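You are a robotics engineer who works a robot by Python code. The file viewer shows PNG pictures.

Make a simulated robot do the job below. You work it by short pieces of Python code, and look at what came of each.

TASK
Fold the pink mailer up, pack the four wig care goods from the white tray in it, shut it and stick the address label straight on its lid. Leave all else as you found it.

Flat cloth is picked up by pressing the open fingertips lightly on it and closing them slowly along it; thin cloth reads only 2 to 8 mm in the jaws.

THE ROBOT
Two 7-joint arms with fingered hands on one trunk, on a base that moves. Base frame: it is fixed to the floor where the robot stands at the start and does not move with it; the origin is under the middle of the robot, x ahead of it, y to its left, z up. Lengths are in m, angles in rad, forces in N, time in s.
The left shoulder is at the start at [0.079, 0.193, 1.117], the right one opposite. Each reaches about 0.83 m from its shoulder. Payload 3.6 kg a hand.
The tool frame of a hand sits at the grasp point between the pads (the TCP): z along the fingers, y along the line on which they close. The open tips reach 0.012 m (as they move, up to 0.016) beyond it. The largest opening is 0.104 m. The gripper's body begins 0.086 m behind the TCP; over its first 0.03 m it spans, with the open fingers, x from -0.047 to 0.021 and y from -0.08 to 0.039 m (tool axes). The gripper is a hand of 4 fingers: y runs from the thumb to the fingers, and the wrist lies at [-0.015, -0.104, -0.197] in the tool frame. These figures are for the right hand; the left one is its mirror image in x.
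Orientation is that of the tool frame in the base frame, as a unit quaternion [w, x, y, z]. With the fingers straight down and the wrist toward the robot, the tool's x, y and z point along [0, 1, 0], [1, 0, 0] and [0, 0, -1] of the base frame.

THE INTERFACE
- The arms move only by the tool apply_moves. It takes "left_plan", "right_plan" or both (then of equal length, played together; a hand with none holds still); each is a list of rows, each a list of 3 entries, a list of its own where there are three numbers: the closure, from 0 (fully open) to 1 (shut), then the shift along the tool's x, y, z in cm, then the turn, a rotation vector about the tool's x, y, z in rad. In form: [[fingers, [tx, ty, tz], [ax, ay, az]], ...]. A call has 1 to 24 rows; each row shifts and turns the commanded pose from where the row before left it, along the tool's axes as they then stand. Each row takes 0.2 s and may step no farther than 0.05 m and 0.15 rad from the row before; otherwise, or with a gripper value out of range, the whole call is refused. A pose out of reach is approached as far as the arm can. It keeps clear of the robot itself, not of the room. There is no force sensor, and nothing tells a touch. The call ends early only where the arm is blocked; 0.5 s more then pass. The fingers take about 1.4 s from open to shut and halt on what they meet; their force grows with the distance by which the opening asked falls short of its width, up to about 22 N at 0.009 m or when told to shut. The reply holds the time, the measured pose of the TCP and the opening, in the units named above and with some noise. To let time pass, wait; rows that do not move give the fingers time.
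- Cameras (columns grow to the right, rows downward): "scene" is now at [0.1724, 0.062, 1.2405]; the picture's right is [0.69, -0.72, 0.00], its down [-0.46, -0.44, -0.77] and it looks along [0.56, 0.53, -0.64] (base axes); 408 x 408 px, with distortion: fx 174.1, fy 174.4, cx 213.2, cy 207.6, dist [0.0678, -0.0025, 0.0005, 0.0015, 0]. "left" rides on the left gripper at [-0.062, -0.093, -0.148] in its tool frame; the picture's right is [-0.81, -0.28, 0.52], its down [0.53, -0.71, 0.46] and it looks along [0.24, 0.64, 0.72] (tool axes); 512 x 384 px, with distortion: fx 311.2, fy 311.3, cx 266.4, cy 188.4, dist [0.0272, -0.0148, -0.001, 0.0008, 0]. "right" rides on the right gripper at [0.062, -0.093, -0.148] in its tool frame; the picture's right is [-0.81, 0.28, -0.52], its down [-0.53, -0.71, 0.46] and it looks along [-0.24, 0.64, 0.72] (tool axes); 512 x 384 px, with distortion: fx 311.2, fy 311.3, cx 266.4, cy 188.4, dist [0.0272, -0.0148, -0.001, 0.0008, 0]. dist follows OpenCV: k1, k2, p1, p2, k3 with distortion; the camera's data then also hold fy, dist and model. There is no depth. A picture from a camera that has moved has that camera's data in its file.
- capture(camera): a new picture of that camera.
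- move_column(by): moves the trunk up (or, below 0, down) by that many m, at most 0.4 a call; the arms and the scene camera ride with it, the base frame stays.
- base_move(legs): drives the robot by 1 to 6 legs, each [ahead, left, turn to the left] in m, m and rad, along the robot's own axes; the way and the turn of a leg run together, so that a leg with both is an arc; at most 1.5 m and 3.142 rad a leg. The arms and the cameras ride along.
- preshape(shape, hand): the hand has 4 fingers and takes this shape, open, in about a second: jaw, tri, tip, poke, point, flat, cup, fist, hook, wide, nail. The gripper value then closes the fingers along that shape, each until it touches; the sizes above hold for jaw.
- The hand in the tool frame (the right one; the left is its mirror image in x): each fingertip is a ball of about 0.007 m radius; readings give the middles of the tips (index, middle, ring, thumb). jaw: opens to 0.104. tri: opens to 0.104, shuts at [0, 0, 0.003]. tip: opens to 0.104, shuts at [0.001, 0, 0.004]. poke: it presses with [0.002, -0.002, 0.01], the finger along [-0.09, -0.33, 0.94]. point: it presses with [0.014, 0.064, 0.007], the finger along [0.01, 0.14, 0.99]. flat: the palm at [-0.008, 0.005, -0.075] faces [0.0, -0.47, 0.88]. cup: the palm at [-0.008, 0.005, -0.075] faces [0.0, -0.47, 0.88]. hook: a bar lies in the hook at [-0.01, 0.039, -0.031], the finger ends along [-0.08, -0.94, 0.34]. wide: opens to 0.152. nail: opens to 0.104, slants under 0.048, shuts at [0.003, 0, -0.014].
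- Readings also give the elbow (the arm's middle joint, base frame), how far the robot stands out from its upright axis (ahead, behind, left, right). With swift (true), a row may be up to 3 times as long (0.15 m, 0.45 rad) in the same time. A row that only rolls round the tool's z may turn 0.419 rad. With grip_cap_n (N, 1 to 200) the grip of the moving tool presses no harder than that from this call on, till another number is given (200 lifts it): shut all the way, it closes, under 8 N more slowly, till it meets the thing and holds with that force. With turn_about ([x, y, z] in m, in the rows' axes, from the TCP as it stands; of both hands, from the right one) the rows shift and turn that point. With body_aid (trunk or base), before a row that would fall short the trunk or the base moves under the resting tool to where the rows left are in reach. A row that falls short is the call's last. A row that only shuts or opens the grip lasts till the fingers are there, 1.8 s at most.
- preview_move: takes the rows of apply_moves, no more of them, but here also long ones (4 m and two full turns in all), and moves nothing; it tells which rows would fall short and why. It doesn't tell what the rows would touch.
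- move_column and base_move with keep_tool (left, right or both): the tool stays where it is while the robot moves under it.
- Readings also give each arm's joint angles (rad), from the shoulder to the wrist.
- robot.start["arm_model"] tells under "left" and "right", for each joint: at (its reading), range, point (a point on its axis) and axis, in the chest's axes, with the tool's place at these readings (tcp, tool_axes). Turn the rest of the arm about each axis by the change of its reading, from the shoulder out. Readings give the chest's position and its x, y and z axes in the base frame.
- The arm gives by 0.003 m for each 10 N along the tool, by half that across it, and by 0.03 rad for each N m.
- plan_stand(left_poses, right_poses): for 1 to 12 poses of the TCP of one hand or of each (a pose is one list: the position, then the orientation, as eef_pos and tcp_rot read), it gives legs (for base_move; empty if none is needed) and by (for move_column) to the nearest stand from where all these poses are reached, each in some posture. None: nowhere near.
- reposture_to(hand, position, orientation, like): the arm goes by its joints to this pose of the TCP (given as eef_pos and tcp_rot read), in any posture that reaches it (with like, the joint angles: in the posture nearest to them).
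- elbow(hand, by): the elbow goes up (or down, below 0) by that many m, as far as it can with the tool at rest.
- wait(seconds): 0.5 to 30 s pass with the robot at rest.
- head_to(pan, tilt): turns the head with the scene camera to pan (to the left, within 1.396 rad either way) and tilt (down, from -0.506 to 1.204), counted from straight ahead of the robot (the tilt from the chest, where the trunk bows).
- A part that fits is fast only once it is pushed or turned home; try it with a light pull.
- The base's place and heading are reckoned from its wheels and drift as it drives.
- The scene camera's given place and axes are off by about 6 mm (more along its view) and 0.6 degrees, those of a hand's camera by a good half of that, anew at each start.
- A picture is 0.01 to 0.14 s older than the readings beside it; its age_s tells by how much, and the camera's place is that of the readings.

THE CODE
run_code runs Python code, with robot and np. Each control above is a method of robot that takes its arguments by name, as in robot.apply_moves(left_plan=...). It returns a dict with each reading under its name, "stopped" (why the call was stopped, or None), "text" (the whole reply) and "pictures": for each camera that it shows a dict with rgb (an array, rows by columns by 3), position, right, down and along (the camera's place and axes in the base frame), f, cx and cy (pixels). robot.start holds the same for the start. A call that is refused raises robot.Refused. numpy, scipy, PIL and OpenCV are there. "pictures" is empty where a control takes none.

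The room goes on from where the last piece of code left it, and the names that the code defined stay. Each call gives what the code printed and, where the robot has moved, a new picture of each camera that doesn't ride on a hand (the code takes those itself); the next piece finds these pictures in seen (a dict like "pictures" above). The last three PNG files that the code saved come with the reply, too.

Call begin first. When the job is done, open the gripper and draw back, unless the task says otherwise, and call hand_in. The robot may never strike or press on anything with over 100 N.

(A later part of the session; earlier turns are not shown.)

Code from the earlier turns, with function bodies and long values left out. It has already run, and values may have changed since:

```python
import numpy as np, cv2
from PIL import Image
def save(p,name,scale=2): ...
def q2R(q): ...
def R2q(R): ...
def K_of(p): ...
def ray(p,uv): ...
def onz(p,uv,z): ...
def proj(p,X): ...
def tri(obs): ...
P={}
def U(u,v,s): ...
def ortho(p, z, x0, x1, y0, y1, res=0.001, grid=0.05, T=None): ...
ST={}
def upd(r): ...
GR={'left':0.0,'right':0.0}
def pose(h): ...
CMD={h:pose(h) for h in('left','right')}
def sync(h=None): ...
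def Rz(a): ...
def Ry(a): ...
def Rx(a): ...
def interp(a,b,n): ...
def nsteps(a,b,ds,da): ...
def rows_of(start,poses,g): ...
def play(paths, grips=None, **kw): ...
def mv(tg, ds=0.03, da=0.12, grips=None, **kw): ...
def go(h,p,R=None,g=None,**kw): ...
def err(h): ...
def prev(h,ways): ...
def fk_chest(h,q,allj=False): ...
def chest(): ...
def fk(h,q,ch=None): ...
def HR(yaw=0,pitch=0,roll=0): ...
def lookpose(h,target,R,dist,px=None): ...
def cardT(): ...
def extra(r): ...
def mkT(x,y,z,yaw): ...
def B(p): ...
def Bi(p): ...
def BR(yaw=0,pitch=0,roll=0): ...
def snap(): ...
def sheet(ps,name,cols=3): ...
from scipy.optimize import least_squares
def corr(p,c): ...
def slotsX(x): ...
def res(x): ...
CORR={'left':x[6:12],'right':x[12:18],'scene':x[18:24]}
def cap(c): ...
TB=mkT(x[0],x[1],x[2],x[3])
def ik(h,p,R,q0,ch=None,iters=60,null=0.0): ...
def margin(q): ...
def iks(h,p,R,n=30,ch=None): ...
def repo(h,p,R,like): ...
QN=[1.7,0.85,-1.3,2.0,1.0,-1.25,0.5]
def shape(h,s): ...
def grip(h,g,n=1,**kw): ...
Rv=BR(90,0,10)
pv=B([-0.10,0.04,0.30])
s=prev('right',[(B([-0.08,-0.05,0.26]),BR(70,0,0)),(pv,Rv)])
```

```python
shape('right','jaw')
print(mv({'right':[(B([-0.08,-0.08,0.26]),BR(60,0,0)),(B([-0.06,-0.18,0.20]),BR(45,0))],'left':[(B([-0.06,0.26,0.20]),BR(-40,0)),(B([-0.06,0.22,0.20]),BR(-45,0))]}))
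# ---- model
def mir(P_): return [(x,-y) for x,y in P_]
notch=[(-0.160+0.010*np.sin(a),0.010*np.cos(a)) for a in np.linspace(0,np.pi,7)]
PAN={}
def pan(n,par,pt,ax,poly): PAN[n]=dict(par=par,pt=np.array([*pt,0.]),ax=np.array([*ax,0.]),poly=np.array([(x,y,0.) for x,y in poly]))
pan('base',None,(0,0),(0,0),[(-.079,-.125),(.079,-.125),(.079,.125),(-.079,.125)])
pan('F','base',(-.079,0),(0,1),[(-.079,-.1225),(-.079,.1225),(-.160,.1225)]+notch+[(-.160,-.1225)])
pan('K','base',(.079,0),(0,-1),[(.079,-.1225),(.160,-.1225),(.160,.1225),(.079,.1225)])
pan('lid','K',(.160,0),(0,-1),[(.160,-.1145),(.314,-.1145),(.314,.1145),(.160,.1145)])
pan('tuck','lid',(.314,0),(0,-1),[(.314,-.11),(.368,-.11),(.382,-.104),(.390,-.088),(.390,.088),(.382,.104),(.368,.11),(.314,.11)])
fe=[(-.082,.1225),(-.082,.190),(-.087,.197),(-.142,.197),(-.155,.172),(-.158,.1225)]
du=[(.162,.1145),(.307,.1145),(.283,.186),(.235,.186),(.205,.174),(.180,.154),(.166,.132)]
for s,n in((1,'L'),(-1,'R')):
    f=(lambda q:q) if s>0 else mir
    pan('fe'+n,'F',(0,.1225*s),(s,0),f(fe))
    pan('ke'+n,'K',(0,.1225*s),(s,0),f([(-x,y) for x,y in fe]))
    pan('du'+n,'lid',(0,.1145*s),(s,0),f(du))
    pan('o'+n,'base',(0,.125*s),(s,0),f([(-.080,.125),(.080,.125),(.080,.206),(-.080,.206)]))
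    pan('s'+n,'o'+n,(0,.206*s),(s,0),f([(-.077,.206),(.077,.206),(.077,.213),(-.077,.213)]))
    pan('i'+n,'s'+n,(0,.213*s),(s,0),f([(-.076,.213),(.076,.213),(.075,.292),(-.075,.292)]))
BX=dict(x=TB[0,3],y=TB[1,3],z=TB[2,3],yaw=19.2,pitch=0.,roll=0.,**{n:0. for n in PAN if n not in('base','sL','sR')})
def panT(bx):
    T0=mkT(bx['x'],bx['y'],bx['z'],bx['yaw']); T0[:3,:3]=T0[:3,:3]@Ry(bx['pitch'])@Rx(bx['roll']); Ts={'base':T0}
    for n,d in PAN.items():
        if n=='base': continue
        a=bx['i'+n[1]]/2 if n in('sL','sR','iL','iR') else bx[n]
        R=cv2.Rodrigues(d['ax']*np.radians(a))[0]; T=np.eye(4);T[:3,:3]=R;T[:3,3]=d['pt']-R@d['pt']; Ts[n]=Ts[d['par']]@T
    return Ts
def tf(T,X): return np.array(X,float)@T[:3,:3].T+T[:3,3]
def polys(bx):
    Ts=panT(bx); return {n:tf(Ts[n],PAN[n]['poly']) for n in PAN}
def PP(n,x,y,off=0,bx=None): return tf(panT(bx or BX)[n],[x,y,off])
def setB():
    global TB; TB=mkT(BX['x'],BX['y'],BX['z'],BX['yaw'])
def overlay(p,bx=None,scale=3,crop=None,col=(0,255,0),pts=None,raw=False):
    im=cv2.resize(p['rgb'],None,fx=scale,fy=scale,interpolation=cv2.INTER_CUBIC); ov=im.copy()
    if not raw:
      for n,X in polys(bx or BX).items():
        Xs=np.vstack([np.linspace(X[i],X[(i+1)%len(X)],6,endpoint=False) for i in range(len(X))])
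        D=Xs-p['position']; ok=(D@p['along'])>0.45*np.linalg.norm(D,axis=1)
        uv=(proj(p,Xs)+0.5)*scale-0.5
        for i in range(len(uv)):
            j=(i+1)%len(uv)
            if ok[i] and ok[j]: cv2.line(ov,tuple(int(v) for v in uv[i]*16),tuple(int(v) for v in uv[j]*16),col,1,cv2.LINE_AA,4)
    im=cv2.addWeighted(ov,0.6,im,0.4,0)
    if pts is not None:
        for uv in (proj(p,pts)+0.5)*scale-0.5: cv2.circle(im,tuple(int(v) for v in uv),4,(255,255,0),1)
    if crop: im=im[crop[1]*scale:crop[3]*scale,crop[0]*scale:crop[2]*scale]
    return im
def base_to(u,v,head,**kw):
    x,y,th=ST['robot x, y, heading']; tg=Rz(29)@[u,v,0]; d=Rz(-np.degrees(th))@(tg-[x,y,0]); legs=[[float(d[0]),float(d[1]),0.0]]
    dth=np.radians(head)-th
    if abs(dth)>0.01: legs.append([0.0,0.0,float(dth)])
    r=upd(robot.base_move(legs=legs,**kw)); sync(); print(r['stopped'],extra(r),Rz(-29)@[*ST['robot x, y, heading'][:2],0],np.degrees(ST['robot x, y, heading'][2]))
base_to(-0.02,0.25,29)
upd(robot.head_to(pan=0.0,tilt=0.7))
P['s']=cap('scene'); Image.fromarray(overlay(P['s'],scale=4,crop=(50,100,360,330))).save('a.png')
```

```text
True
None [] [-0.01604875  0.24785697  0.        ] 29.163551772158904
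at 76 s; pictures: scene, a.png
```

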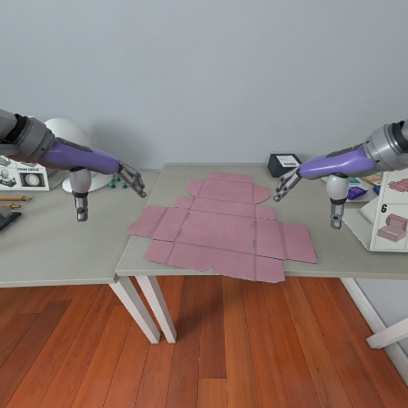

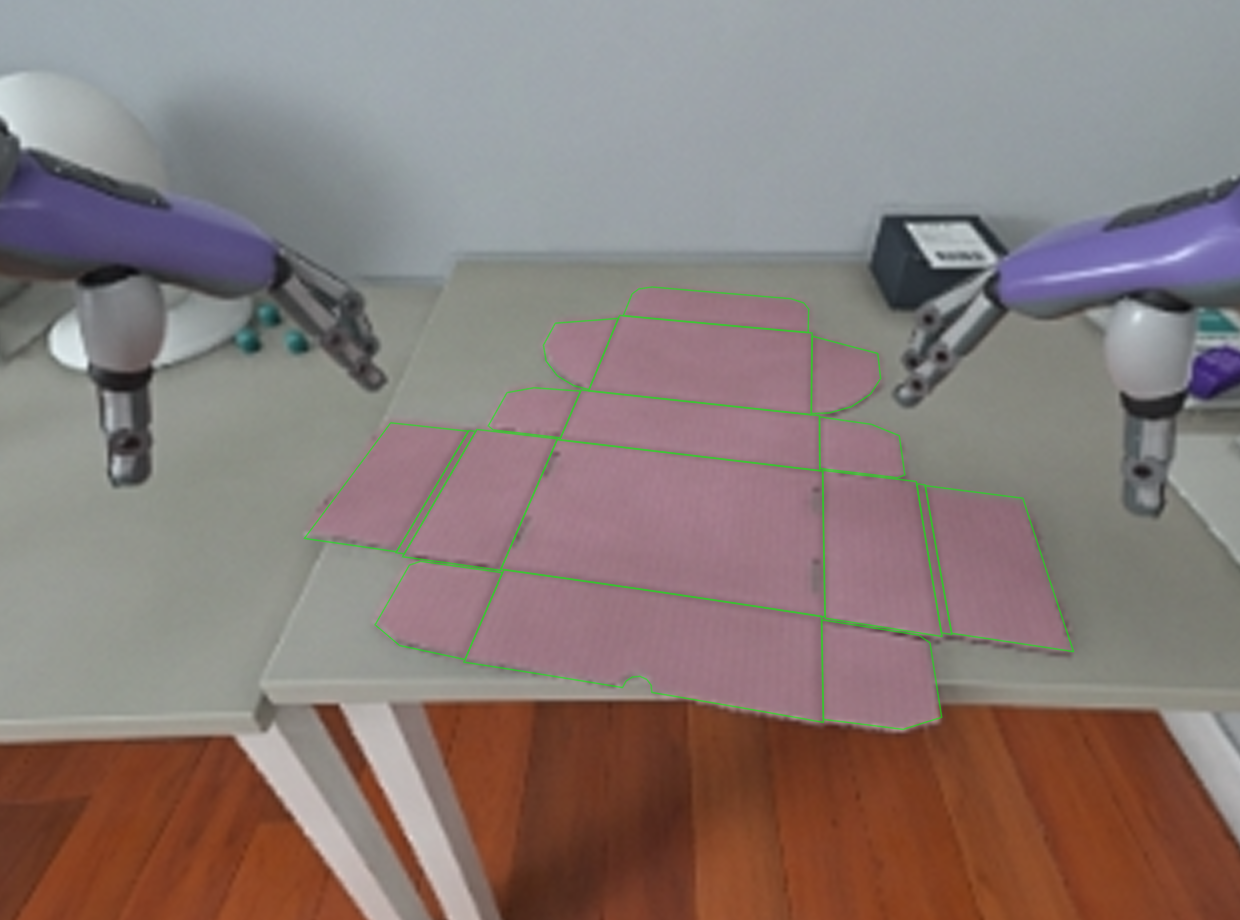

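```python
def two(a,t,l1,l2,out):
    d=t-a; L=np.linalg.norm(d); u=d/L
    if L>=l1+l2: return a+u*L*l1/(l1+l2)
    x=(l1*l1-l2*l2+L*L)/(2*L); o=out-(out@u)*u; o/=np.linalg.norm(o)
    return a+u*x+o*np.sqrt(max(l1*l1-x*x,0))
def caps(a,b,r0,r1,n): return [(*(a+(b-a)*t),r0+(r1-r0)*t) for t in np.linspace(0,1,n)]
def hand_sph(h,tips=None):
    tips=np.array(ST[h+'_fingertips'] if tips is None else tips,float).copy()
    if h=='left': tips[:,0]*=-1
    S=[];nm=[]
    def add(n,l): S.extend(l); nm.extend([n]*len(l))
    for i,kx in enumerate((0.013,-0.010,-0.033)):
        k=np.array([kx,0.031,-0.076]); pip=two(k,tips[i],0.046,0.040 if tips[i][2]>-0.035 else 0.034,np.array([0,1,0.3]))
        add('f%d'%i,caps(k,pip,0.009,0.008,6)+caps(pip,tips[i],0.008,0.007,6))
        add('palm',caps(k,np.array([kx*0.6-0.004,-0.04,-0.117]),0.011,0.018,7))
    b=np.array([0.004,-0.025,-0.088]); m=two(b,tips[3],0.045,0.052 if tips[3][2]>-0.01 or tips[3][1]>0.02 else 0.04,np.array([0,-1,0.3]))
    add('th',caps(b,m,0.014,0.012,5)+caps(m,tips[3],0.010,0.007,8))
    add('wr',[(-0.014,-0.057,-0.137,0.032),(-0.015,-0.08,-0.165,0.03),(-0.015,-0.104,-0.197,0.043)])
    add('cam',[(0.066,-0.103,-0.160,0.03),(0.03,-0.08,-0.15,0.02)])
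    S=np.array(S)
    if h=='left': S[:,0]*=-1
    return S,nm
def robot_sph(arm=True):
    out=[]
    for h in('left','right'):
        S,_=hand_sph(h); p,R=pose(h); out.append(np.c_[S[:,:3]@R.T+p,S[:,3]])
        if arm:
            pts=fk(h,ST[h+'_joint angles'])[2]; w=pts[5]; e=pts[3]
            out.append(np.array(caps(w,e,0.05,0.075,8)))
    return np.vstack(out)
def cap(c):
    p=corr(robot.capture(camera=c)['pictures'][c],CORR[c]); p['sph']=robot_sph(); p['name']=c; return p
# static masks for the hand cameras come from the spheres too
def inpoly(poly,xy):
    x,y=xy[:,0],xy[:,1]; c=np.zeros(len(xy),bool)
    for i in range(len(poly)):
        x0,y0=poly[i,:2];x1,y1=poly[(i+1)%len(poly),:2]
        if y0!=y1: c^=((y0>y)!=(y1>y))&(x<(x1-x0)*(y-y0)/(y1-y0)+x0)
    return c
def edge_samples(bx,step=0.006):
    E=[]
    for n,d in PAN.items():
        if n in('sL','sR'): continue
        Q=d['poly']
        for i in range(len(Q)):
            a,b=Q[i],Q[(i+1)%len(Q)]; L=np.linalg.norm(b-a)
            if n=='base': continue
            hinge=abs(np.cross(d['ax'],a-d['pt'])[2])<1e-4 and abs(np.cross(d['ax'],b-d['pt'])[2])<1e-4
            if hinge and (bx[n]<35 or n[0]=='i'): continue
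            child=[m for m,c in PAN.items() if c['par']==n and abs(np.cross(c['ax'],a-c['pt'])[2])<1e-4 and abs(np.cross(c['ax'],b-c['pt'])[2])<1e-4]
            if child and not(n[0]=='o' and bx['i'+n[1]]>60): continue
            k=max(1,int(L/step))
            for t in (np.arange(k)+0.5)/k: E.append((n,a+(b-a)*t,(b-a)/L))
    return E
def visible(p,X,Ts,own):
    c=p['position']; D=X-c; L=np.linalg.norm(D,axis=1); U_=D/L[:,None]; v=(U_@p['along'])>0.5
    for n,T in Ts.items():
        nrm=T[:3,2]; den=U_@nrm; t=((T[:3,3]-c)@nrm)/np.where(abs(den)<1e-6,1e-6,den)
        loc=(c+U_*t[:,None]-T[:3,3])@T[:3,:3]
        v&=~((t>0)&(t<L-0.004)&inpoly(PAN[n]['poly'],loc)&(own!=n))
    if 'sph' in p:
        S=p['sph']; S=S[np.linalg.norm(S[:,:3]-c,axis=1)>S[:,3]+0.012]; W=S[:,:3]-c; t=U_@W.T; d2=(W**2).sum(1)[None]-t**2
        v&=~((t>0)&(t<L[:,None]+0.01)&(d2<(S[:,3]+0.005)[None]**2)).any(1)
    return v
def fit(pics,free,bx=None,rng_=(8,5,3,2),verbose=True):
    bx=dict(bx or BX); sc=np.array([0.005 if f in'xyz' else (2 if f in('yaw','pitch','roll') else 6) for f in free])
    labs=[]
    for p in pics:
        l=cv2.cvtColor(p['rgb'].astype(np.float32)/255,cv2.COLOR_RGB2Lab); l[...,0]*=0.7; labs.append(cv2.GaussianBlur(l,(0,0),0.6))
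    for r_ in rng_:
        E=edge_samples(bx); own=np.array([e[0] for e in E]); loc=np.array([e[1] for e in E]); tg=np.array([e[2] for e in E])
        def world(b,l):
            Ts=panT(b); X=np.zeros_like(l)
            for n in set(own): m=own==n; X[m]=tf(Ts[n],l[m])
            return X
        X=world(bx,loc); X2=world(bx,loc+tg*0.002); M=[]
        for p,lab in zip(pics,labs):
            v=visible(p,X,panT(bx),own); uv=proj(p,X); d=proj(p,X2)-uv; d/=np.linalg.norm(d,axis=1,keepdims=True)+1e-9; nr=np.c_[-d[:,1],d[:,0]]
            H_,W_=lab.shape[:2]; v&=(uv[:,0]>4)&(uv[:,0]<W_-5)&(uv[:,1]>4)&(uv[:,1]<H_-5)
            if v.sum()==0: continue
            rr=r_*(1 if p.get('name','scene')=='scene' else 2.2); s=np.arange(-rr-1,rr+1.01,0.25); idx=np.where(v)[0]
            G=uv[idx,None]+nr[idx,None]*s[None,:,None]
            pr=cv2.remap(lab,G[...,0].astype(np.float32),G[...,1].astype(np.float32),cv2.INTER_LINEAR,borderMode=cv2.BORDER_REPLICATE)
            g=np.linalg.norm(pr[:,6:]-pr[:,:-6],axis=2); sm=s[3:-3]; pink=np.maximum(pr[:,6:,1],pr[:,:-6,1])>6
            g=g*pink*np.exp(-0.5*(sm/(rr*1.0))**2); j=g.argmax(1); gm=g.max(1); k=gm>2.0
            M.append((p,idx[k],(uv[idx]+nr[idx]*sm[j][:,None])[k],nr[idx][k],np.minimum(gm[k]/6,1)))
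        b0=dict(bx)
        def rs(z):
            b=dict(b0)
            for f,zz,s_ in zip(free,z,sc): b[f]=b0[f]+zz*s_
            X=world(b,loc)
            return np.concatenate([((proj(p,X[i])-t)*n_).sum(1)*w for p,i,t,n_,w in M if len(i)]+[z*0.5])
        sol=least_squares(rs,np.zeros(len(free)),loss='cauchy',f_scale=max(0.6,r_/5),max_nfev=15,diff_step=None)
        for f,zz,s_ in zip(free,sol.x,sc): bx[f]=b0[f]+zz*s_
    if verbose: print({f:round(float(bx[f]),4 if f in'xyz' else 1) for f in free},'n',len(sol.fun),'med',round(float(np.median(abs(sol.fun))),2))
    return bx
POSE=['x','y','yaw']
P['s']=cap('scene'); P['l']=cap('left'); P['r']=cap('right')
b=fit([P['s']],POSE); b=fit([P['l']],POSE); b=fit([P['r']],POSE)
b=fit([P['s'],P['l'],P['r']],POSE+['z']); BX.update({k:b[k] for k in POSE}); setB()
b=fit([P['s'],P['l'],P['r']],['F','K','lid','tuck','duL','duR','oL','oR','iL','iR','feL','feR','keL','keR'])
Image.fromarray(np.hstack([overlay(P['l'],scale=2)[:,300:],overlay(P['r'],scale=2)[:,:724]])).save('a.png')
```

```text
{'x': 0.3997, 'y': 0.4867, 'yaw': 18.7} n 431 med 0.25
{'x': 0.3998, 'y': 0.4838, 'yaw': 19.3} n 261 med 0.42
{'x': 0.3996, 'y': 0.4838, 'yaw': 19.3} n 281 med 0.32
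{'x': 0.3992, 'y': 0.4841, 'yaw': 19.2, 'z': 0.8026} n 966 med 0.32
{'F': -0.4, 'K': 0.5, 'lid': -0.0, 'tuck': -0.5, 'duL': -0.1, 'duR': 0.3, 'oL': 0.7, 'oR': 1.1, 'iL': -0.3, 'iR': -2.8, 'feL': 0.2, 'feR': 0.9, 'keL': 0.1, 'keR': 0.7} n 972 med 0.29
at 76 s; pictures: a.png
```

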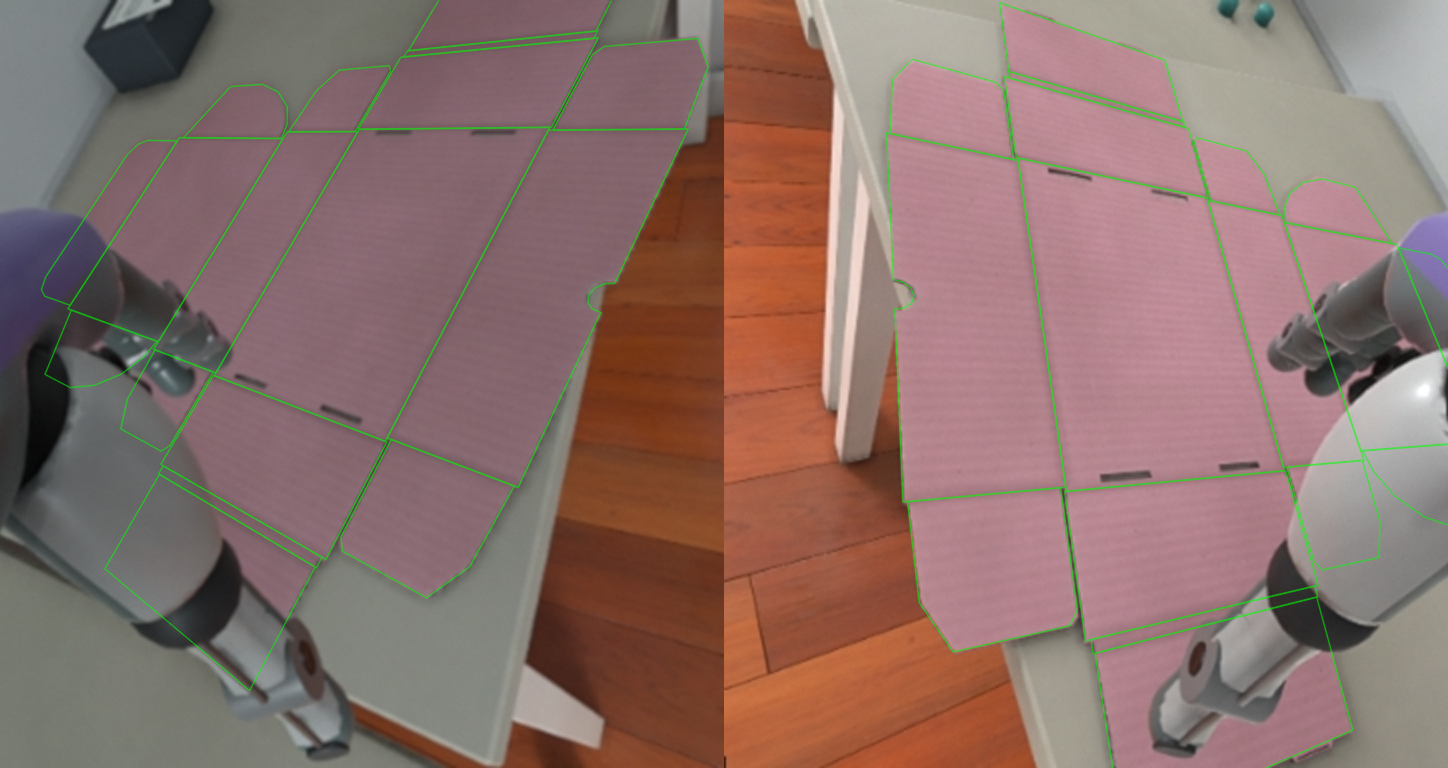

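```python
BX['z']=0.802; setB()
def tipsB(h):
    p,R=pose(h); return np.round(np.array([Bi(p+R@np.array(t)) for t in ST[h+'_fingertips']]),4)
print(go('left',B([0.03,0.06,0.05]),BR(-70,0)))
for z in (0.022,0.016,0.014,0.012,0.010,0.008,0.006):
    go('left',B([0.03,0.06,z]),ds=0.01); upd(robot.wait(seconds=0.5))
    print(z,np.round(Bi(pose('left')[0]),4),err('left'),tipsB('left')[:,2],ST['left_width'],ST['chest position'])
```

```text
True
0.022 [0.0302 0.0621 0.0221] (array([-0.5,  2. ,  0.1]), array([-0.1, -0.1, -0.3])) [0.0193 0.0183 0.0218 0.0198] 0.1036 [-0.0812, 0.2373, 1.1288]
0.016 [0.0299 0.0623 0.0157] (array([-0.8,  2.1, -0.3]), array([-0.1, -0.1, -0.3])) [0.0129 0.0119 0.0154 0.0134] 0.1036 [-0.0812, 0.2373, 1.1288]
0.014 [0.031  0.0598 0.0141] (array([1. , 0.1, 0.1]), array([-0.1, -0.1, -0.3])) [0.0113 0.0103 0.0138 0.0118] 0.1036 [-0.0813, 0.2373, 1.1288]
0.012 [0.0299 0.0616 0.0121] (array([-0.6,  1.5,  0.1]), array([-0.1, -0.3, -0.3])) [0.0095 0.0084 0.012  0.0097] 0.1036 [-0.0813, 0.2373, 1.1288]
0.01 [0.0296 0.0617 0.0111] (array([-0.9,  1.4,  1.1]), array([-0.2, -0.4, -0.2])) [0.0086 0.0076 0.0112 0.0085] 0.1037 [-0.0815, 0.2372, 1.1289]
0.008 [0.0296 0.0617 0.0111] (array([-0.9,  1.5,  3.1]), array([-0.5, -0.8, -0.2])) [0.009  0.008  0.0116 0.0081] 0.1037 [-0.0823, 0.236, 1.1279]
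0.006 [0.0304 0.061  0.0113] (array([0.1, 1.1, 5.3]), array([-0.8, -0.9, -0.3])) [0.0095 0.0085 0.0121 0.008 ] 0.104 [-0.0826, 0.236, 1.1279]
at 87 s; pictures: scene
```

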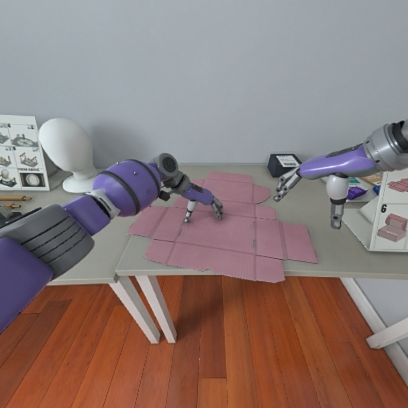

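```python
go('left',B([0.03,0.06,0.009]),ds=0.01)
BX['z']=0.8025; setB()
TT=mkT(0,0,0.801,29)
def Tw(p): return tf(TT,p)
def Ti(p): return (np.array(p,float)-TT[:3,3])@TT[:3,:3]
a=ortho(P['s'],0,0.38,1.12,-0.35,0.65,0.001,0.05,TT); b=ortho(P['r'],0,0.38,0.75,-0.1,0.6,0.0007,0.05,TT)
Image.fromarray(np.vstack([a[:,:1000],b[:,:1000]])).save('a.png')
print(Ti(B([0,0,0])))
```

```text
[0.58389424 0.22989094 0.0015    ]
at 87 s; pictures: scene, a.png
```

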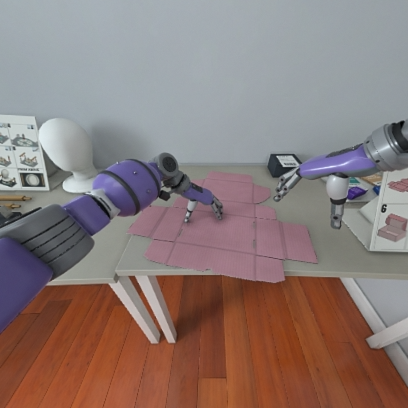

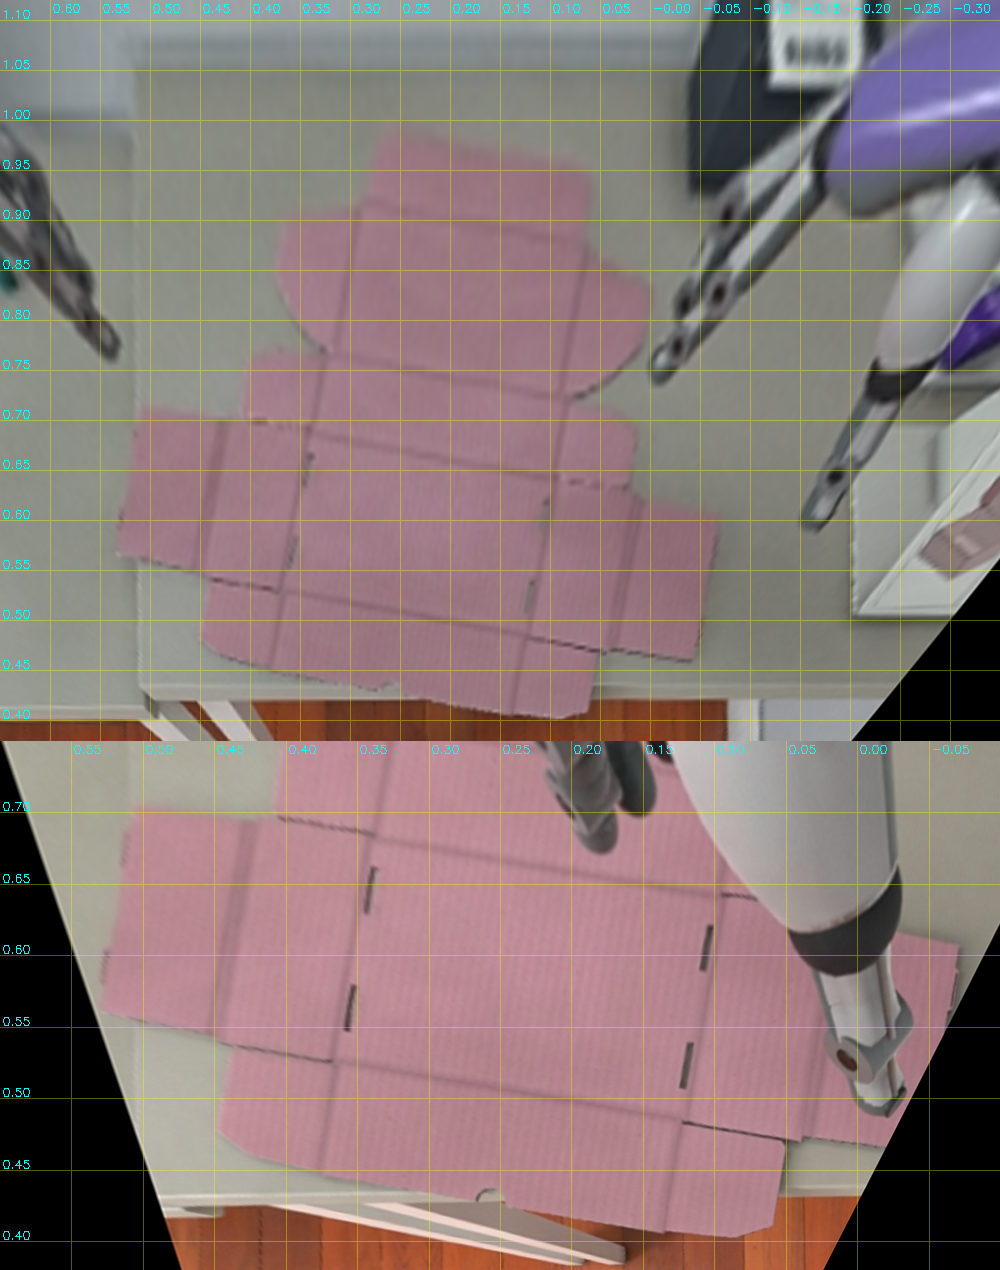

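```python
def drag(hs,u,v,yaw,ds=0.012):
    T1=mkT(*Tw([u,v,0])[:2],BX['z'],yaw); D=T1@np.linalg.inv(TB)
    ok=mv({h:[(tf(D,CMD[h][0]),D[:3,:3]@CMD[h][1])] for h in hs},ds=ds,da=0.05)
    BX.update(x=T1[0,3],y=T1[1,3],yaw=yaw); setB(); return ok
def look(free=POSE,cams=('scene','left','right'),rng_=(8,5,3,2),keep=True,show=True,crop=(84,90,344,330)):
    upd(robot.wait(seconds=0.5))
    ps=[cap(c) for c in cams]
    for c,p in zip(cams,ps): P[c[0]]=p
    b=BX
    if free:
        b=fit(ps,free,rng_=rng_)
        if keep: BX.update(b); setB()
    if show: showall(b,crop)
    return b
def showall(b=None,crop=(84,90,344,330),raw=False):
    Image.fromarray(np.hstack([overlay(P['s'],b,3,crop,raw=True),overlay(P['s'],b,3,crop)])).save('a.png')
    Image.fromarray(np.hstack([overlay(P['l'],b,2,raw=raw)[:,224:],overlay(P['r'],b,2,raw=raw)[:,:800]])).save('b.png')
print(drag(['left'],0.49,0.24,29.3),err('left'))
look(); print(Ti(B([0,0,0])))
```

```text
True (array([1.4, 0.8, 2.4]), array([-0. , -0.8, -0. ]))
{'x': 0.3208, 'y': 0.4371, 'yaw': 25.9} n 172 med 0.74
[0.492467   0.22681124 0.0015    ]
at 90 s; pictures: scene, a.png, b.png
```

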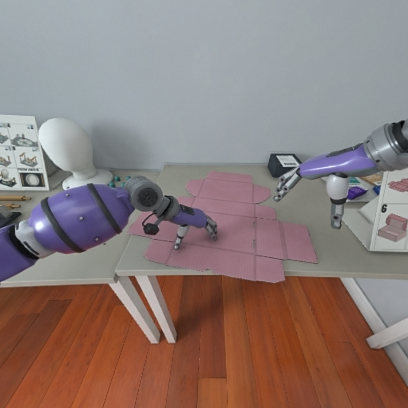

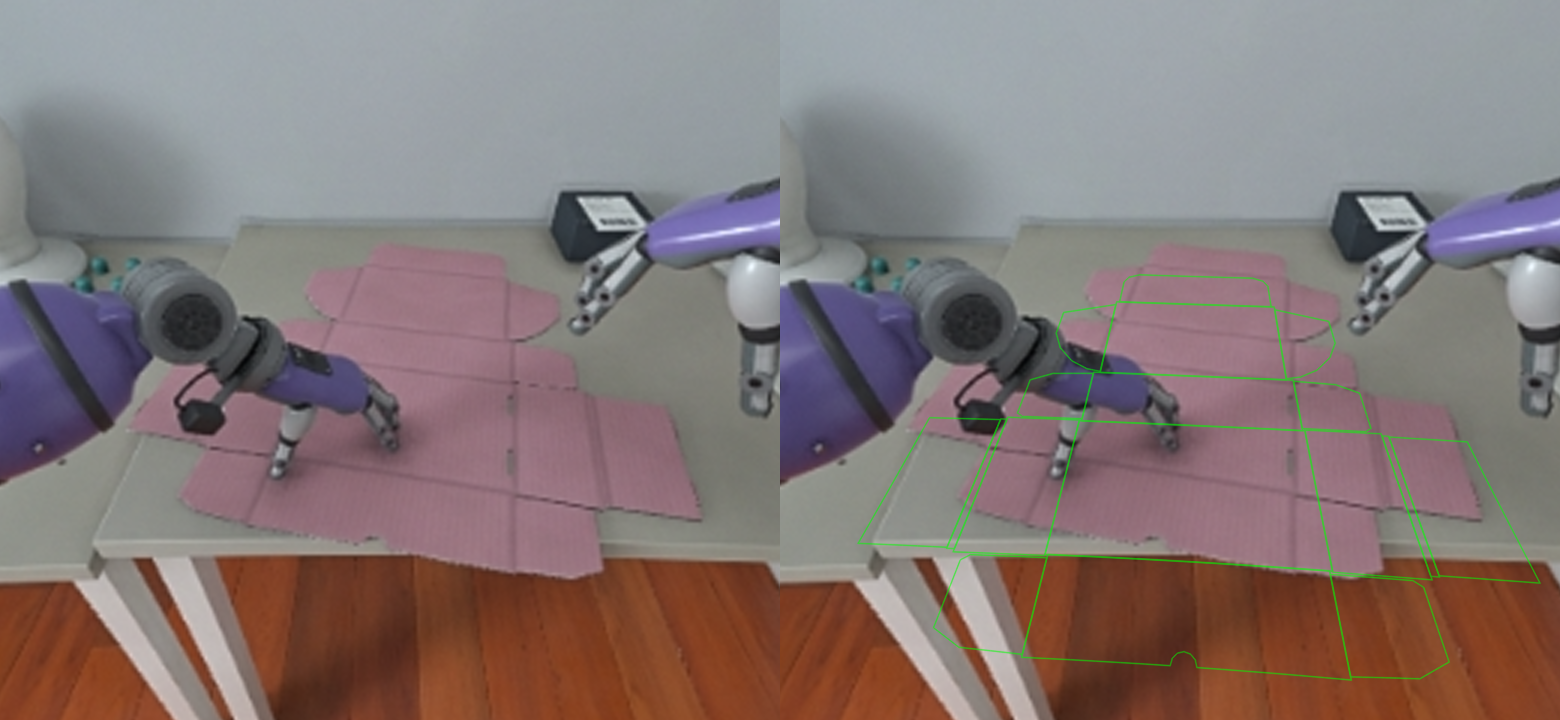

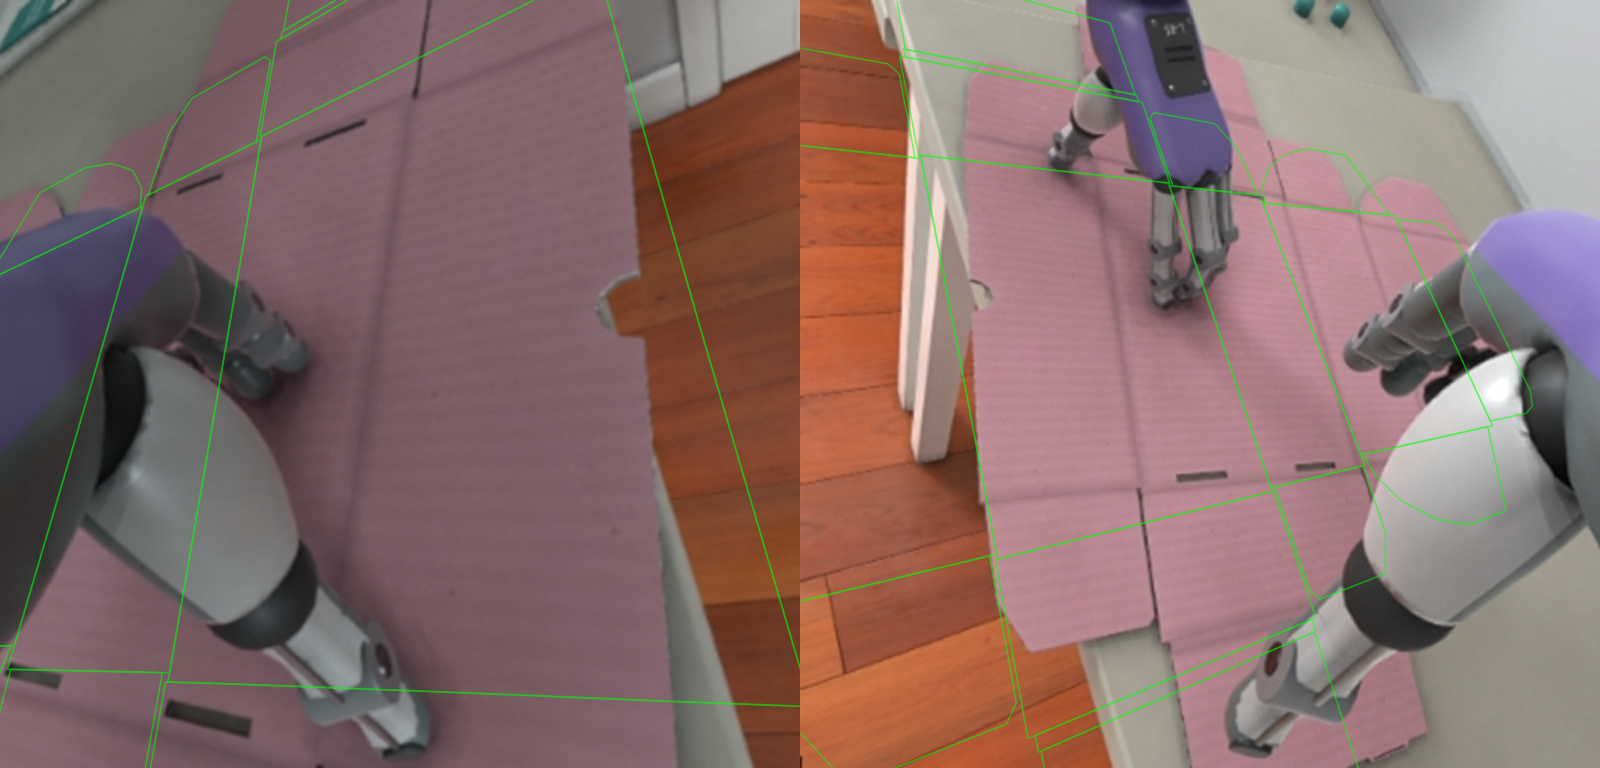

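```python
BX.update(x=0.3992,y=0.4841,yaw=19.2); setB()
go('left',CMD['left'][0]+[0,0,0.06])
r=upd(robot.move_column(by=0.07)); sync(); print(extra(r),ST['chest position'],Ti(ST['chest position']),ST['chest axes'])
shape('right','flat')
upd(robot.head_to(pan=0.0,tilt=0.85))
look(show=False)
def pdist(poly,T,C):
    L=(C-T[:3,3])@T[:3,:3]; ins=inpoly(poly,L); d=np.full(len(C),9.)
    for i in range(len(poly)):
        a,b=poly[i],poly[(i+1)%len(poly)]; t=np.clip((L-a)@(b-a)/((b-a)@(b-a)),0,1); d=np.minimum(d,np.linalg.norm(L-a-t[:,None]*(b-a),axis=1))
    return np.where(ins,abs(L[:,2]),d)
def clear(h,ps=None,bx=None,tips=None,thr=0.006):
    S,nm=hand_sph(h,tips); p,R=ps or CMD[h]; C=S[:,:3]@R.T+p; out={}
    for n,T in panT(bx or BX).items():
        d=pdist(PAN[n]['poly'],T,C)-S[:,3]; i=d.argmin()
        if d[i]<thr: out[n]=(nm[i],int(round(d[i]*1000)))
    Ct=(C-TT[:3,3])@TT[:3,:3]
    for n,lo,hi in(('table',[0.435,-0.65,-0.025],[1.03,0.508,0]),('table2',[0.435,0.51,-0.07],[1.03,1.5,-0.03]),('card',[0.50,-0.64,0],[0.70,-0.2,0.27]),('wall',[1.05,-1,-1],[1.2,2,2])):
        d=np.linalg.norm(np.maximum(0,np.maximum(lo-Ct,Ct-hi)),axis=1)-S[:,3]; i=d.argmin()
        if d[i]<thr: out[n]=(nm[i],int(round(d[i]*1000)))
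    return out
def handgap(pl,pr,tl=None,tr=None):
    A,na=hand_sph('left',tl);Bq,nb=hand_sph('right',tr)
    a=A[:,:3]@pl[1].T+pl[0]; b=Bq[:,:3]@pr[1].T+pr[0]; d=np.linalg.norm(a[:,None]-b[None],axis=2)-A[:,3:4]-Bq[:,3][None]
    i,j=np.unravel_index(d.argmin(),d.shape); return na[i],nb[j],int(d.min()*1000)
def touch(h,R,pt,nrm,idx=1,use=(0,1,2),gap=0.0,tips=None):
    t=np.array(ST[h+'_fingertips'] if tips is None else tips)@R.T
    c=np.array(pt)-t[idx]; m=min((t[i]-t[idx])@nrm for i in use)
    return (c+nrm*(0.007+gap-m),R)
def outer(n,x,y,ang,**ov):
    b=dict(BX,**{n:ang},**ov); T=panT(b)[n]; return tf(T,[x,y,-0.0015]),-T[:3,2]
def inner(n,x,y,ang,**ov):
    b=dict(BX,**{n:ang},**ov); T=panT(b)[n]; return tf(T,[x,y,0]),T[:3,2]
Rr=BR(35,15)
hold=(B([0.025,0.05,0.0085]),BR(-75,0))
ways=[]
for a in(-9,0,20,40,60,80,100):
    w=touch('right',Rr,*outer('F',-0.150 if a<30 else -0.143,-0.085,a)); ways.append(w)
    print(a,np.round(Bi(w[0]),3),clear('right',w,dict(BX,F=max(a,0))),handgap(hold,w))
pre=[(ways[0][0]+TB[:3,:3]@[-0.05,-0.03,0.12],Rr),(ways[0][0]+TB[:3,:3]@[-0.04,-0.02,0.0],Rr)]
print(prev('right',pre+ways))
```

```text
[] [-0.094, 0.2309, 1.1956] [0.02972829 0.24752179 0.3946    ] [[0.7804, 0.4366, -0.4476], [-0.4882, 0.8727, 0.0], [0.3906, 0.2185, 0.8942]]
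{'x': 0.3998, 'y': 0.4841, 'yaw': 19.2} n 831 med 0.33
-9 [-0.233 -0.131 -0.068] {'F': ('f2', -4), 'feR': ('f2', -2), 'table': ('f2', 2)} ('f0', 'f1', 185)
0 [-0.236 -0.131 -0.057] {'F': ('f2', -7), 'feR': ('f2', -1), 'table': ('f2', 4)} ('f0', 'f1', 186)
20 [-0.235 -0.131 -0.033] {'F': ('f2', -4), 'feR': ('f2', 0)} ('f0', 'f1', 183)
40 [-0.222 -0.131 -0.016] {'F': ('f2', 1), 'feR': ('f2', 2)} ('f0', 'f1', 169)
60 [-0.209 -0.131  0.002] {'F': ('f2', 1)} ('f0', 'f1', 157)
80 [-0.19  -0.131  0.014] {'F': ('f2', 1)} ('f0', 'f1', 141)
100 [-0.167 -0.131  0.019] {'F': ('f2', 1)} ('f0', 'f1', 123)
right hand would fall short: row 1, 2, 3 (row 1: joint 4 at its end (1 is at the shoulder); short by 0.159 m and 0.227 rad; another posture of the arm reaches the last pose; with body_aid the robot looks for a place from which the rows are in reach)
right fingertips at the last pose, as now bent (base frame): [[0.325, 0.38, 0.866], [0.35, 0.377, 0.869], [0.362, 0.356, 0.87], [0.277, 0.362, 0.882]]
at 95 s; pictures: scene
```

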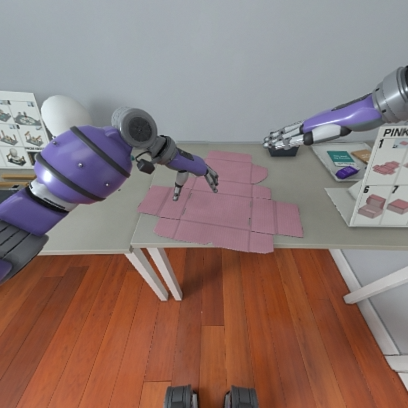

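```python
go('left',CMD['left'][0]+[0,0,0.04])
base_to(-0.14,0.25,29)
upd(robot.head_to(pan=0.0,tilt=0.72))
look(show=False)
Rr=BR(35,15)
hold=(B([0.025,0.05,0.0085]),BR(-70,0))
ways=[touch('right',Rr,*outer('F',-0.150 if a<30 else -0.143,-0.080,a)) for a in(-18,0,20,40,60,80,100)]
pre=[(ways[0][0]+TB[:3,:3]@[-0.03,-0.02,0.12],Rr),(ways[0][0]+TB[:3,:3]@[-0.03,-0.02,0.0],Rr)]
for w in pre+ways[:1]: print(clear('right',w))
print(prev('right',pre+ways)); print(prev('left',[(hold[0]+[0,0,0.03],hold[1]),hold]))
```

```text
None [] [-0.14251952  0.24741592  0.        ] 29.048960213132737
{'x': 0.3982, 'y': 0.4834, 'yaw': 19.2} n 699 med 0.3
{}
{}
{'F': ('f2', 4), 'feR': ('f2', 5), 'table': ('f2', 2)}
every row is in reach
right fingertips at the last pose, as now bent (base frame): [[0.323, 0.384, 0.866], [0.348, 0.381, 0.867], [0.36, 0.36, 0.868], [0.274, 0.367, 0.88]]
left hand would fall short: row 1, 2 (row 1: the arm is stretched; short by 0.107 m and 0.07 rad; no clear posture reaches the last pose from here; it does with the base 0.1 m ahead and 0.0 to the left and the trunk moved by -0.3; with body_aid the robot looks for a place from which the rows are in reach)
left fingertips at the last pose, as now bent (base frame): [[0.438, 0.49, 0.807], [0.452, 0.5, 0.806], [0.465, 0.51, 0.81], [0.368, 0.585, 0.808]]
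at 99 s; pictures: scene
```

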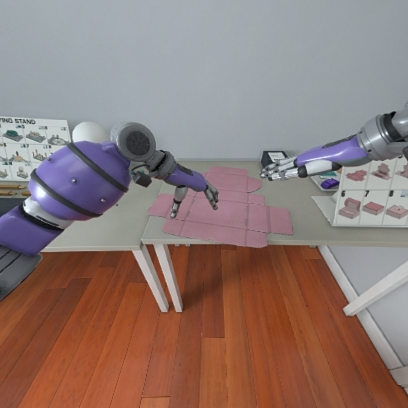

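```python
def reach(h,w,shift=0):
    p,R=w; wr=p+R@np.array([-0.015 if h=='right' else 0.015,-0.104,-0.197]); c,Rc=chest(); sh=c+Rc@np.array([0.02,0.1926 if h=='left' else -0.1926,0])+TT[:3,0]*shift
    return round(float(np.linalg.norm(wr-sh)),3)
hold=(B([0.025,0.04,0.0085]),BR(-45,8))
for sft in(0,0.05,0.08,0.1): print(sft,reach('left',hold,sft),[reach('right',w,sft) for w in pre+ways])
base_to(-0.055,0.25,29); grip('left',1.0)
look(show=False); print(ST['left_fingertips'])
hold=touch('left',BR(-45,8),B([0.03,0.04,0]),np.array([0,0,1.]),use=(0,1,2,3),gap=-0.003)
ways=[touch('right',Rr,*outer('F',-0.151 if a<30 else -0.143,-0.080,a)) for a in(-18,0,20,40,60,80,100)]
pre=[(ways[0][0]+TB[:3,:3]@[-0.015,-0.02,0.07],Rr),(ways[0][0]+TB[:3,:3]@[-0.015,-0.02,0.0],Rr)]
for w in pre+ways[:1]: print(clear('right',w))
print(prev('right',pre+ways)); print(prev('left',[(hold[0]+[0,0,0.03],hold[1]),hold]))
print(clear('left',hold,dict(BX,F=120)))
```

```text
0 0.662 [0.309, 0.392, 0.414, 0.39, 0.374, 0.372, 0.372, 0.381, 0.397]
0.05 0.615 [0.27, 0.362, 0.381, 0.357, 0.339, 0.335, 0.333, 0.34, 0.355]
0.08 0.587 [0.249, 0.347, 0.364, 0.339, 0.32, 0.315, 0.311, 0.316, 0.331]
0.1 0.568 [0.236, 0.337, 0.353, 0.328, 0.309, 0.302, 0.297, 0.302, 0.315]
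None [] [-0.05517606  0.25193793  0.        ] 29.507326449237397
{'x': 0.3981, 'y': 0.4839, 'yaw': 19.3} n 860 med 0.34
[[-0.0071, 0.0026, 0.0039], [0.01, 0.0019, 0.0031], [0.0267, 0.0032, 0.0], [0.001, -0.0018, 0.0008]]
{}
{}
{'F': ('f2', 5), 'feR': ('f2', 6), 'table': ('f2', 2)}
every row is in reach
right fingertips at the last pose, as now bent (base frame): [[0.321, 0.386, 0.868], [0.347, 0.382, 0.869], [0.359, 0.361, 0.87], [0.272, 0.367, 0.882]]
every row is in reach
left fingertips at the last pose, as now bent (base frame): [[0.406, 0.515, 0.808], [0.412, 0.531, 0.809], [0.421, 0.546, 0.812], [0.404, 0.525, 0.81]]
{'base': ('f0', -3), 'table': ('f0', -2)}
at 105 s; pictures: scene
```

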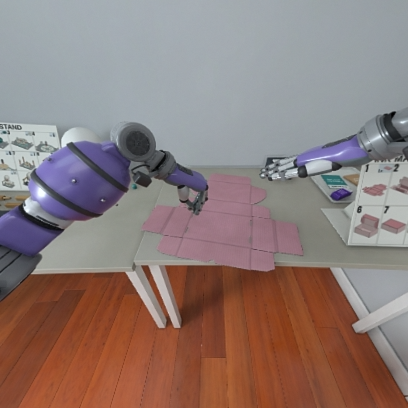

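```python
pre=[(ways[0][0]+TB[:3,:3]@[-0.026,-0.02,0.07],Rr),(ways[0][0]+TB[:3,:3]@[-0.026,-0.02,0.0],Rr)]
print(mv({'left':[(hold[0]+[0,0,0.02],hold[1])],'right':[pre[0]]}))
print(go('left',*hold,ds=0.008),err('left'))
print(mv({'right':[pre[1]]},ds=0.015),mv({'right':ways[:3]},ds=0.008),err('right'))
print(mv({'right':ways[3:4]},ds=0.008),err('right'))
BX['F']=40; look(POSE+['F','feR','feL'])
```

```text
True
True (array([-0.6,  0.5,  4.1]), array([ 0.2, -0. ,  0. ]))
True True (array([-1.1, -0.4,  1.5]), array([-0.1, -0.1,  0.2]))
True (array([-2.2, -0.3,  1. ]), array([-0.1,  0. ,  0.2]))
{'x': 0.417, 'y': 0.5084, 'yaw': 18.7, 'F': 36.4, 'feR': -1.5, 'feL': -4.8} n 438 med 0.24
at 115 s; pictures: scene, a.png, b.png
```

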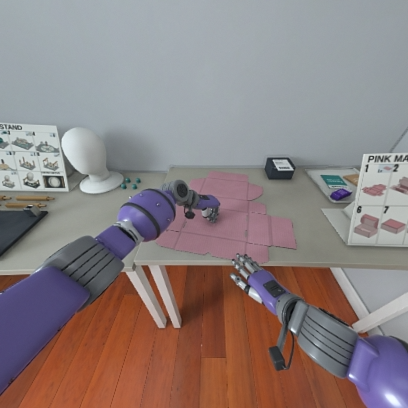

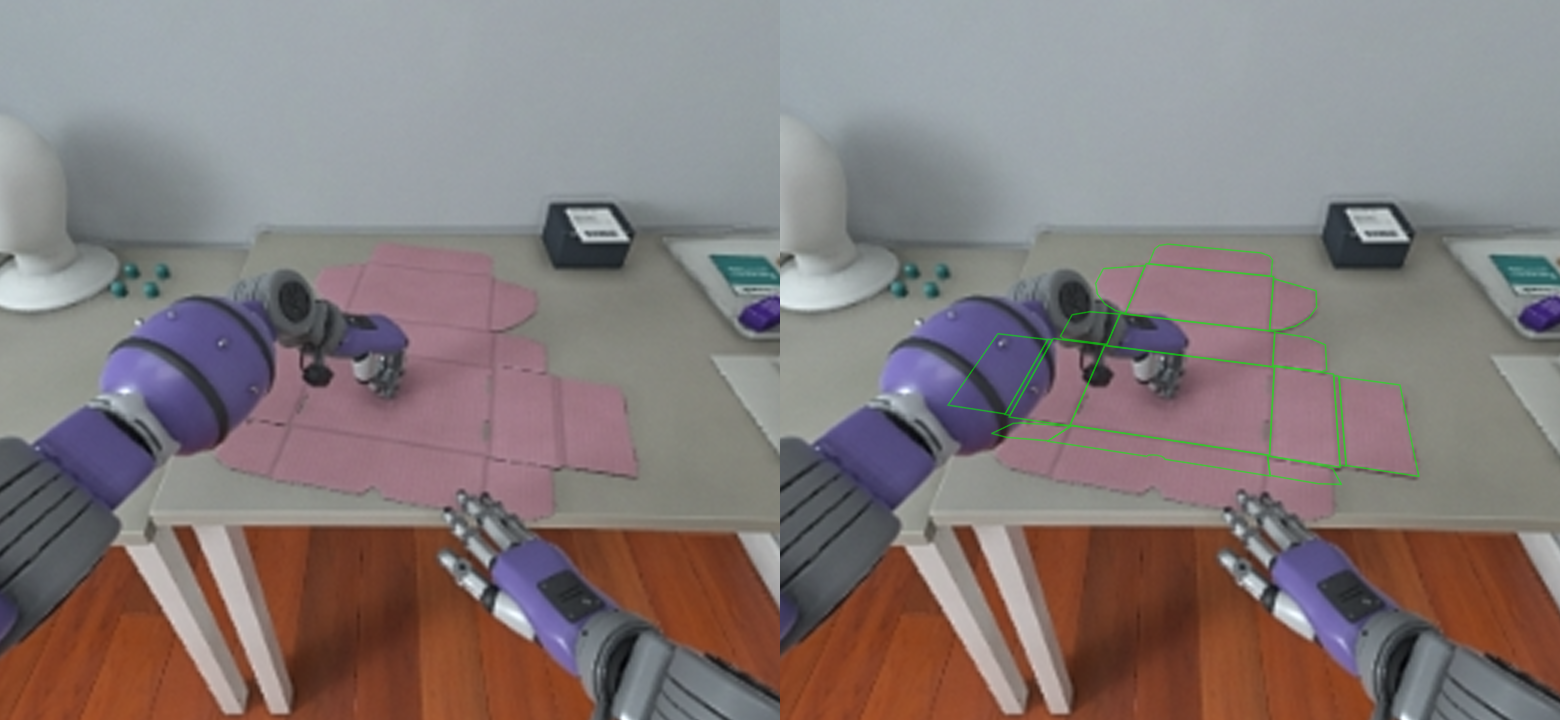

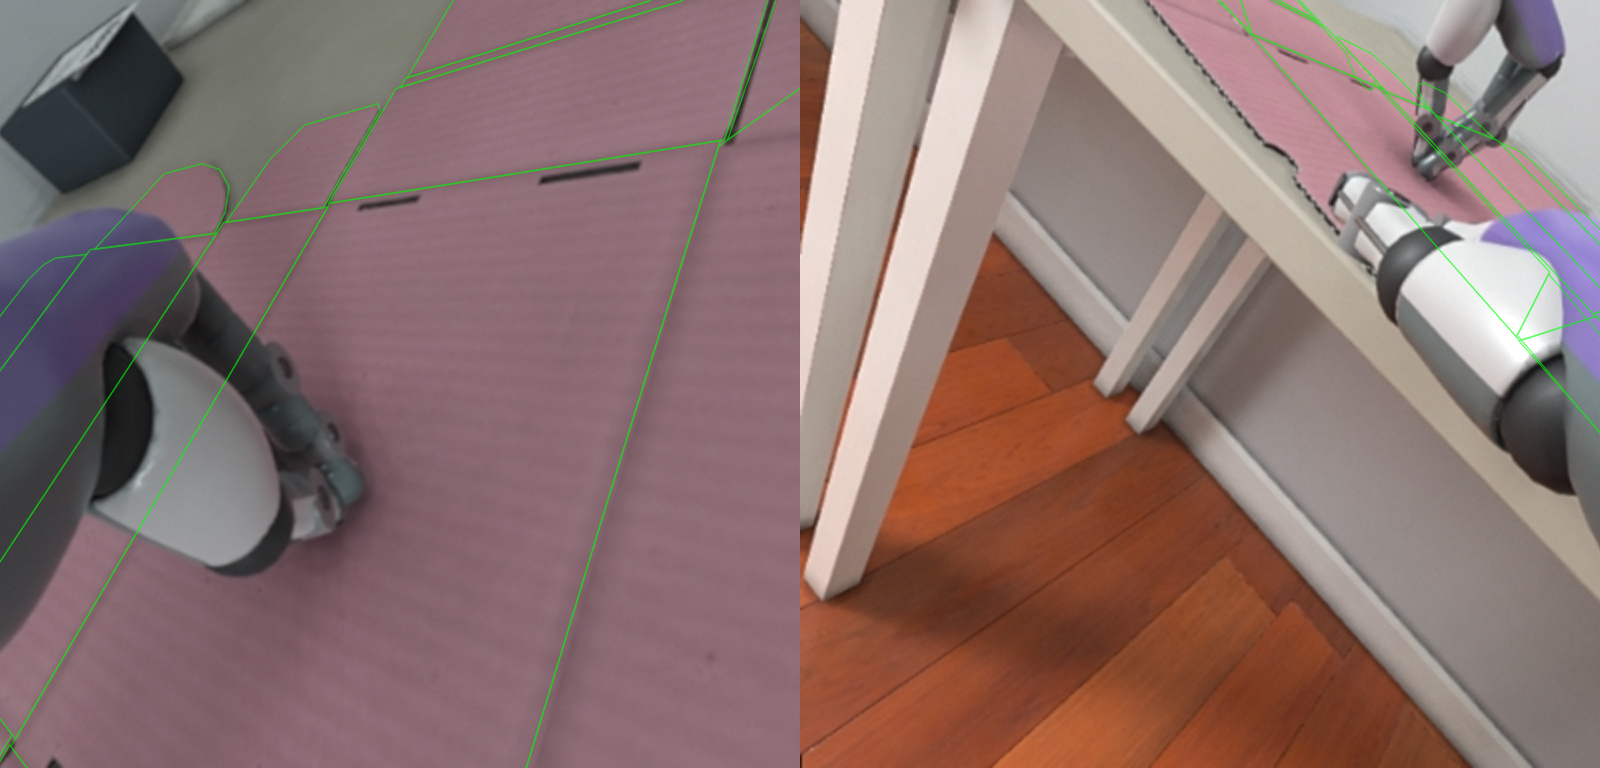

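```python
BX.update(F=0,feL=0,feR=0)
mv({'left':[(CMD['left'][0]+[0,0,0.07],None)],'right':[(CMD['right'][0]+[0,0,0.07],None)]})
shape('left','flat'); look(show=False)
UP=np.array([0,0,1.])
def padpose(h,xy,yaw,pitch,gap): return touch(h,BR(yaw,pitch),B([xy[0],xy[1],0]),UP,gap=gap)
wl=padpose('left',(0.04,0.09),-30,5,-0.002); wr=padpose('right',(0.04,-0.09),45,5,-0.002)
up=lambda w,d:(w[0]+[0,0,d],w[1])
print(reach('left',wl),reach('right',wr),clear('left',wl),clear('right',wr),handgap(wl,wr))
print(prev('left',[up(wl,0.03),wl]),prev('right',[up(wr,0.03),wr]))
```

```text
{'x': 0.4149, 'y': 0.506, 'yaw': 19.5} n 590 med 0.4
0.533 0.496 {'base': ('f0', -2), 'table': ('f0', -1)} {'base': ('f2', -2), 'table': ('f2', -1)} ('f0', 'f0', 145)
every row is in reach
left fingertips at the last pose, as now bent (base frame): [[0.404, 0.585, 0.81], [0.421, 0.604, 0.81], [0.416, 0.627, 0.815], [0.36, 0.562, 0.834]] every row is in reach
right fingertips at the last pose, as now bent (base frame): [[0.456, 0.434, 0.81], [0.482, 0.435, 0.809], [0.496, 0.416, 0.808], [0.413, 0.41, 0.832]]
at 117 s; pictures: scene
```

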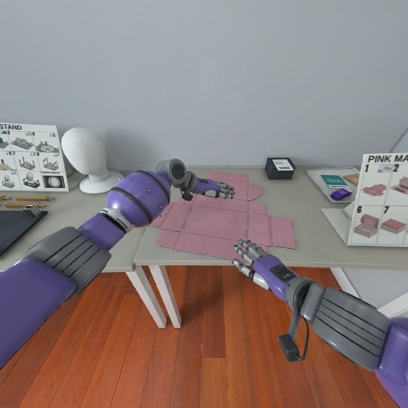

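```python
print(ST['left_fingertips'],ST['right_fingertips'])
mv({'left':[up(wl,0.03)],'right':[up(wr,0.03)]})
mv({'left':[wl],'right':[wr]},ds=0.008); upd(robot.wait(seconds=0.5))
print(err('left'),err('right')); print(tipsB('left'),tipsB('right'))
c=Ti(B([0,0,0])); print(c)
drag(['left','right'],c[0]-0.04,c[1],22.5,ds=0.008); print(err('left'),err('right'))
look(rng_=(12,8,5,3,2)); print(Ti(B([0,0,0])))
```

```text
[[-0.0111, 0.0917, -0.0189], [0.011, 0.1061, -0.0191], [0.0327, 0.0965, -0.0239], [-0.0415, 0.0563, -0.0462]] [[0.0115, 0.0954, -0.0222], [-0.0111, 0.1057, -0.0201], [-0.0324, 0.0951, -0.0194], [0.0398, 0.0565, -0.0464]]
(array([-0.7,  0.8, -0.3]), array([-0.2, -0. , -0. ])) (array([-0.9, -0.7, -0.1]), array([ 0. , -0.2,  0.1]))
[[ 0.0177  0.0771  0.0072]
 [ 0.0392  0.0918  0.0072]
 [ 0.0419  0.1148  0.0101]
 [-0.0305  0.0723  0.0296]] [[ 0.0157 -0.0814  0.0111]
 [ 0.0387 -0.0901  0.0067]
 [ 0.0479 -0.1125  0.0074]
 [-0.0336 -0.0905  0.0284]]
[0.60821762 0.2414355  0.0015    ]
(array([-0.3,  0.2, -0.2]), array([ 0.1, -0.3, -0.1])) (array([-0.7, -0.6,  0.2]), array([ 0.1, -0.1, -0.1]))
{'x': 0.4086, 'y': 0.4548, 'yaw': 28.7} n 323 med 1.06
[0.57788561 0.19963519 0.0015    ]
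at 123 s; pictures: scene, a.png, b.png
```

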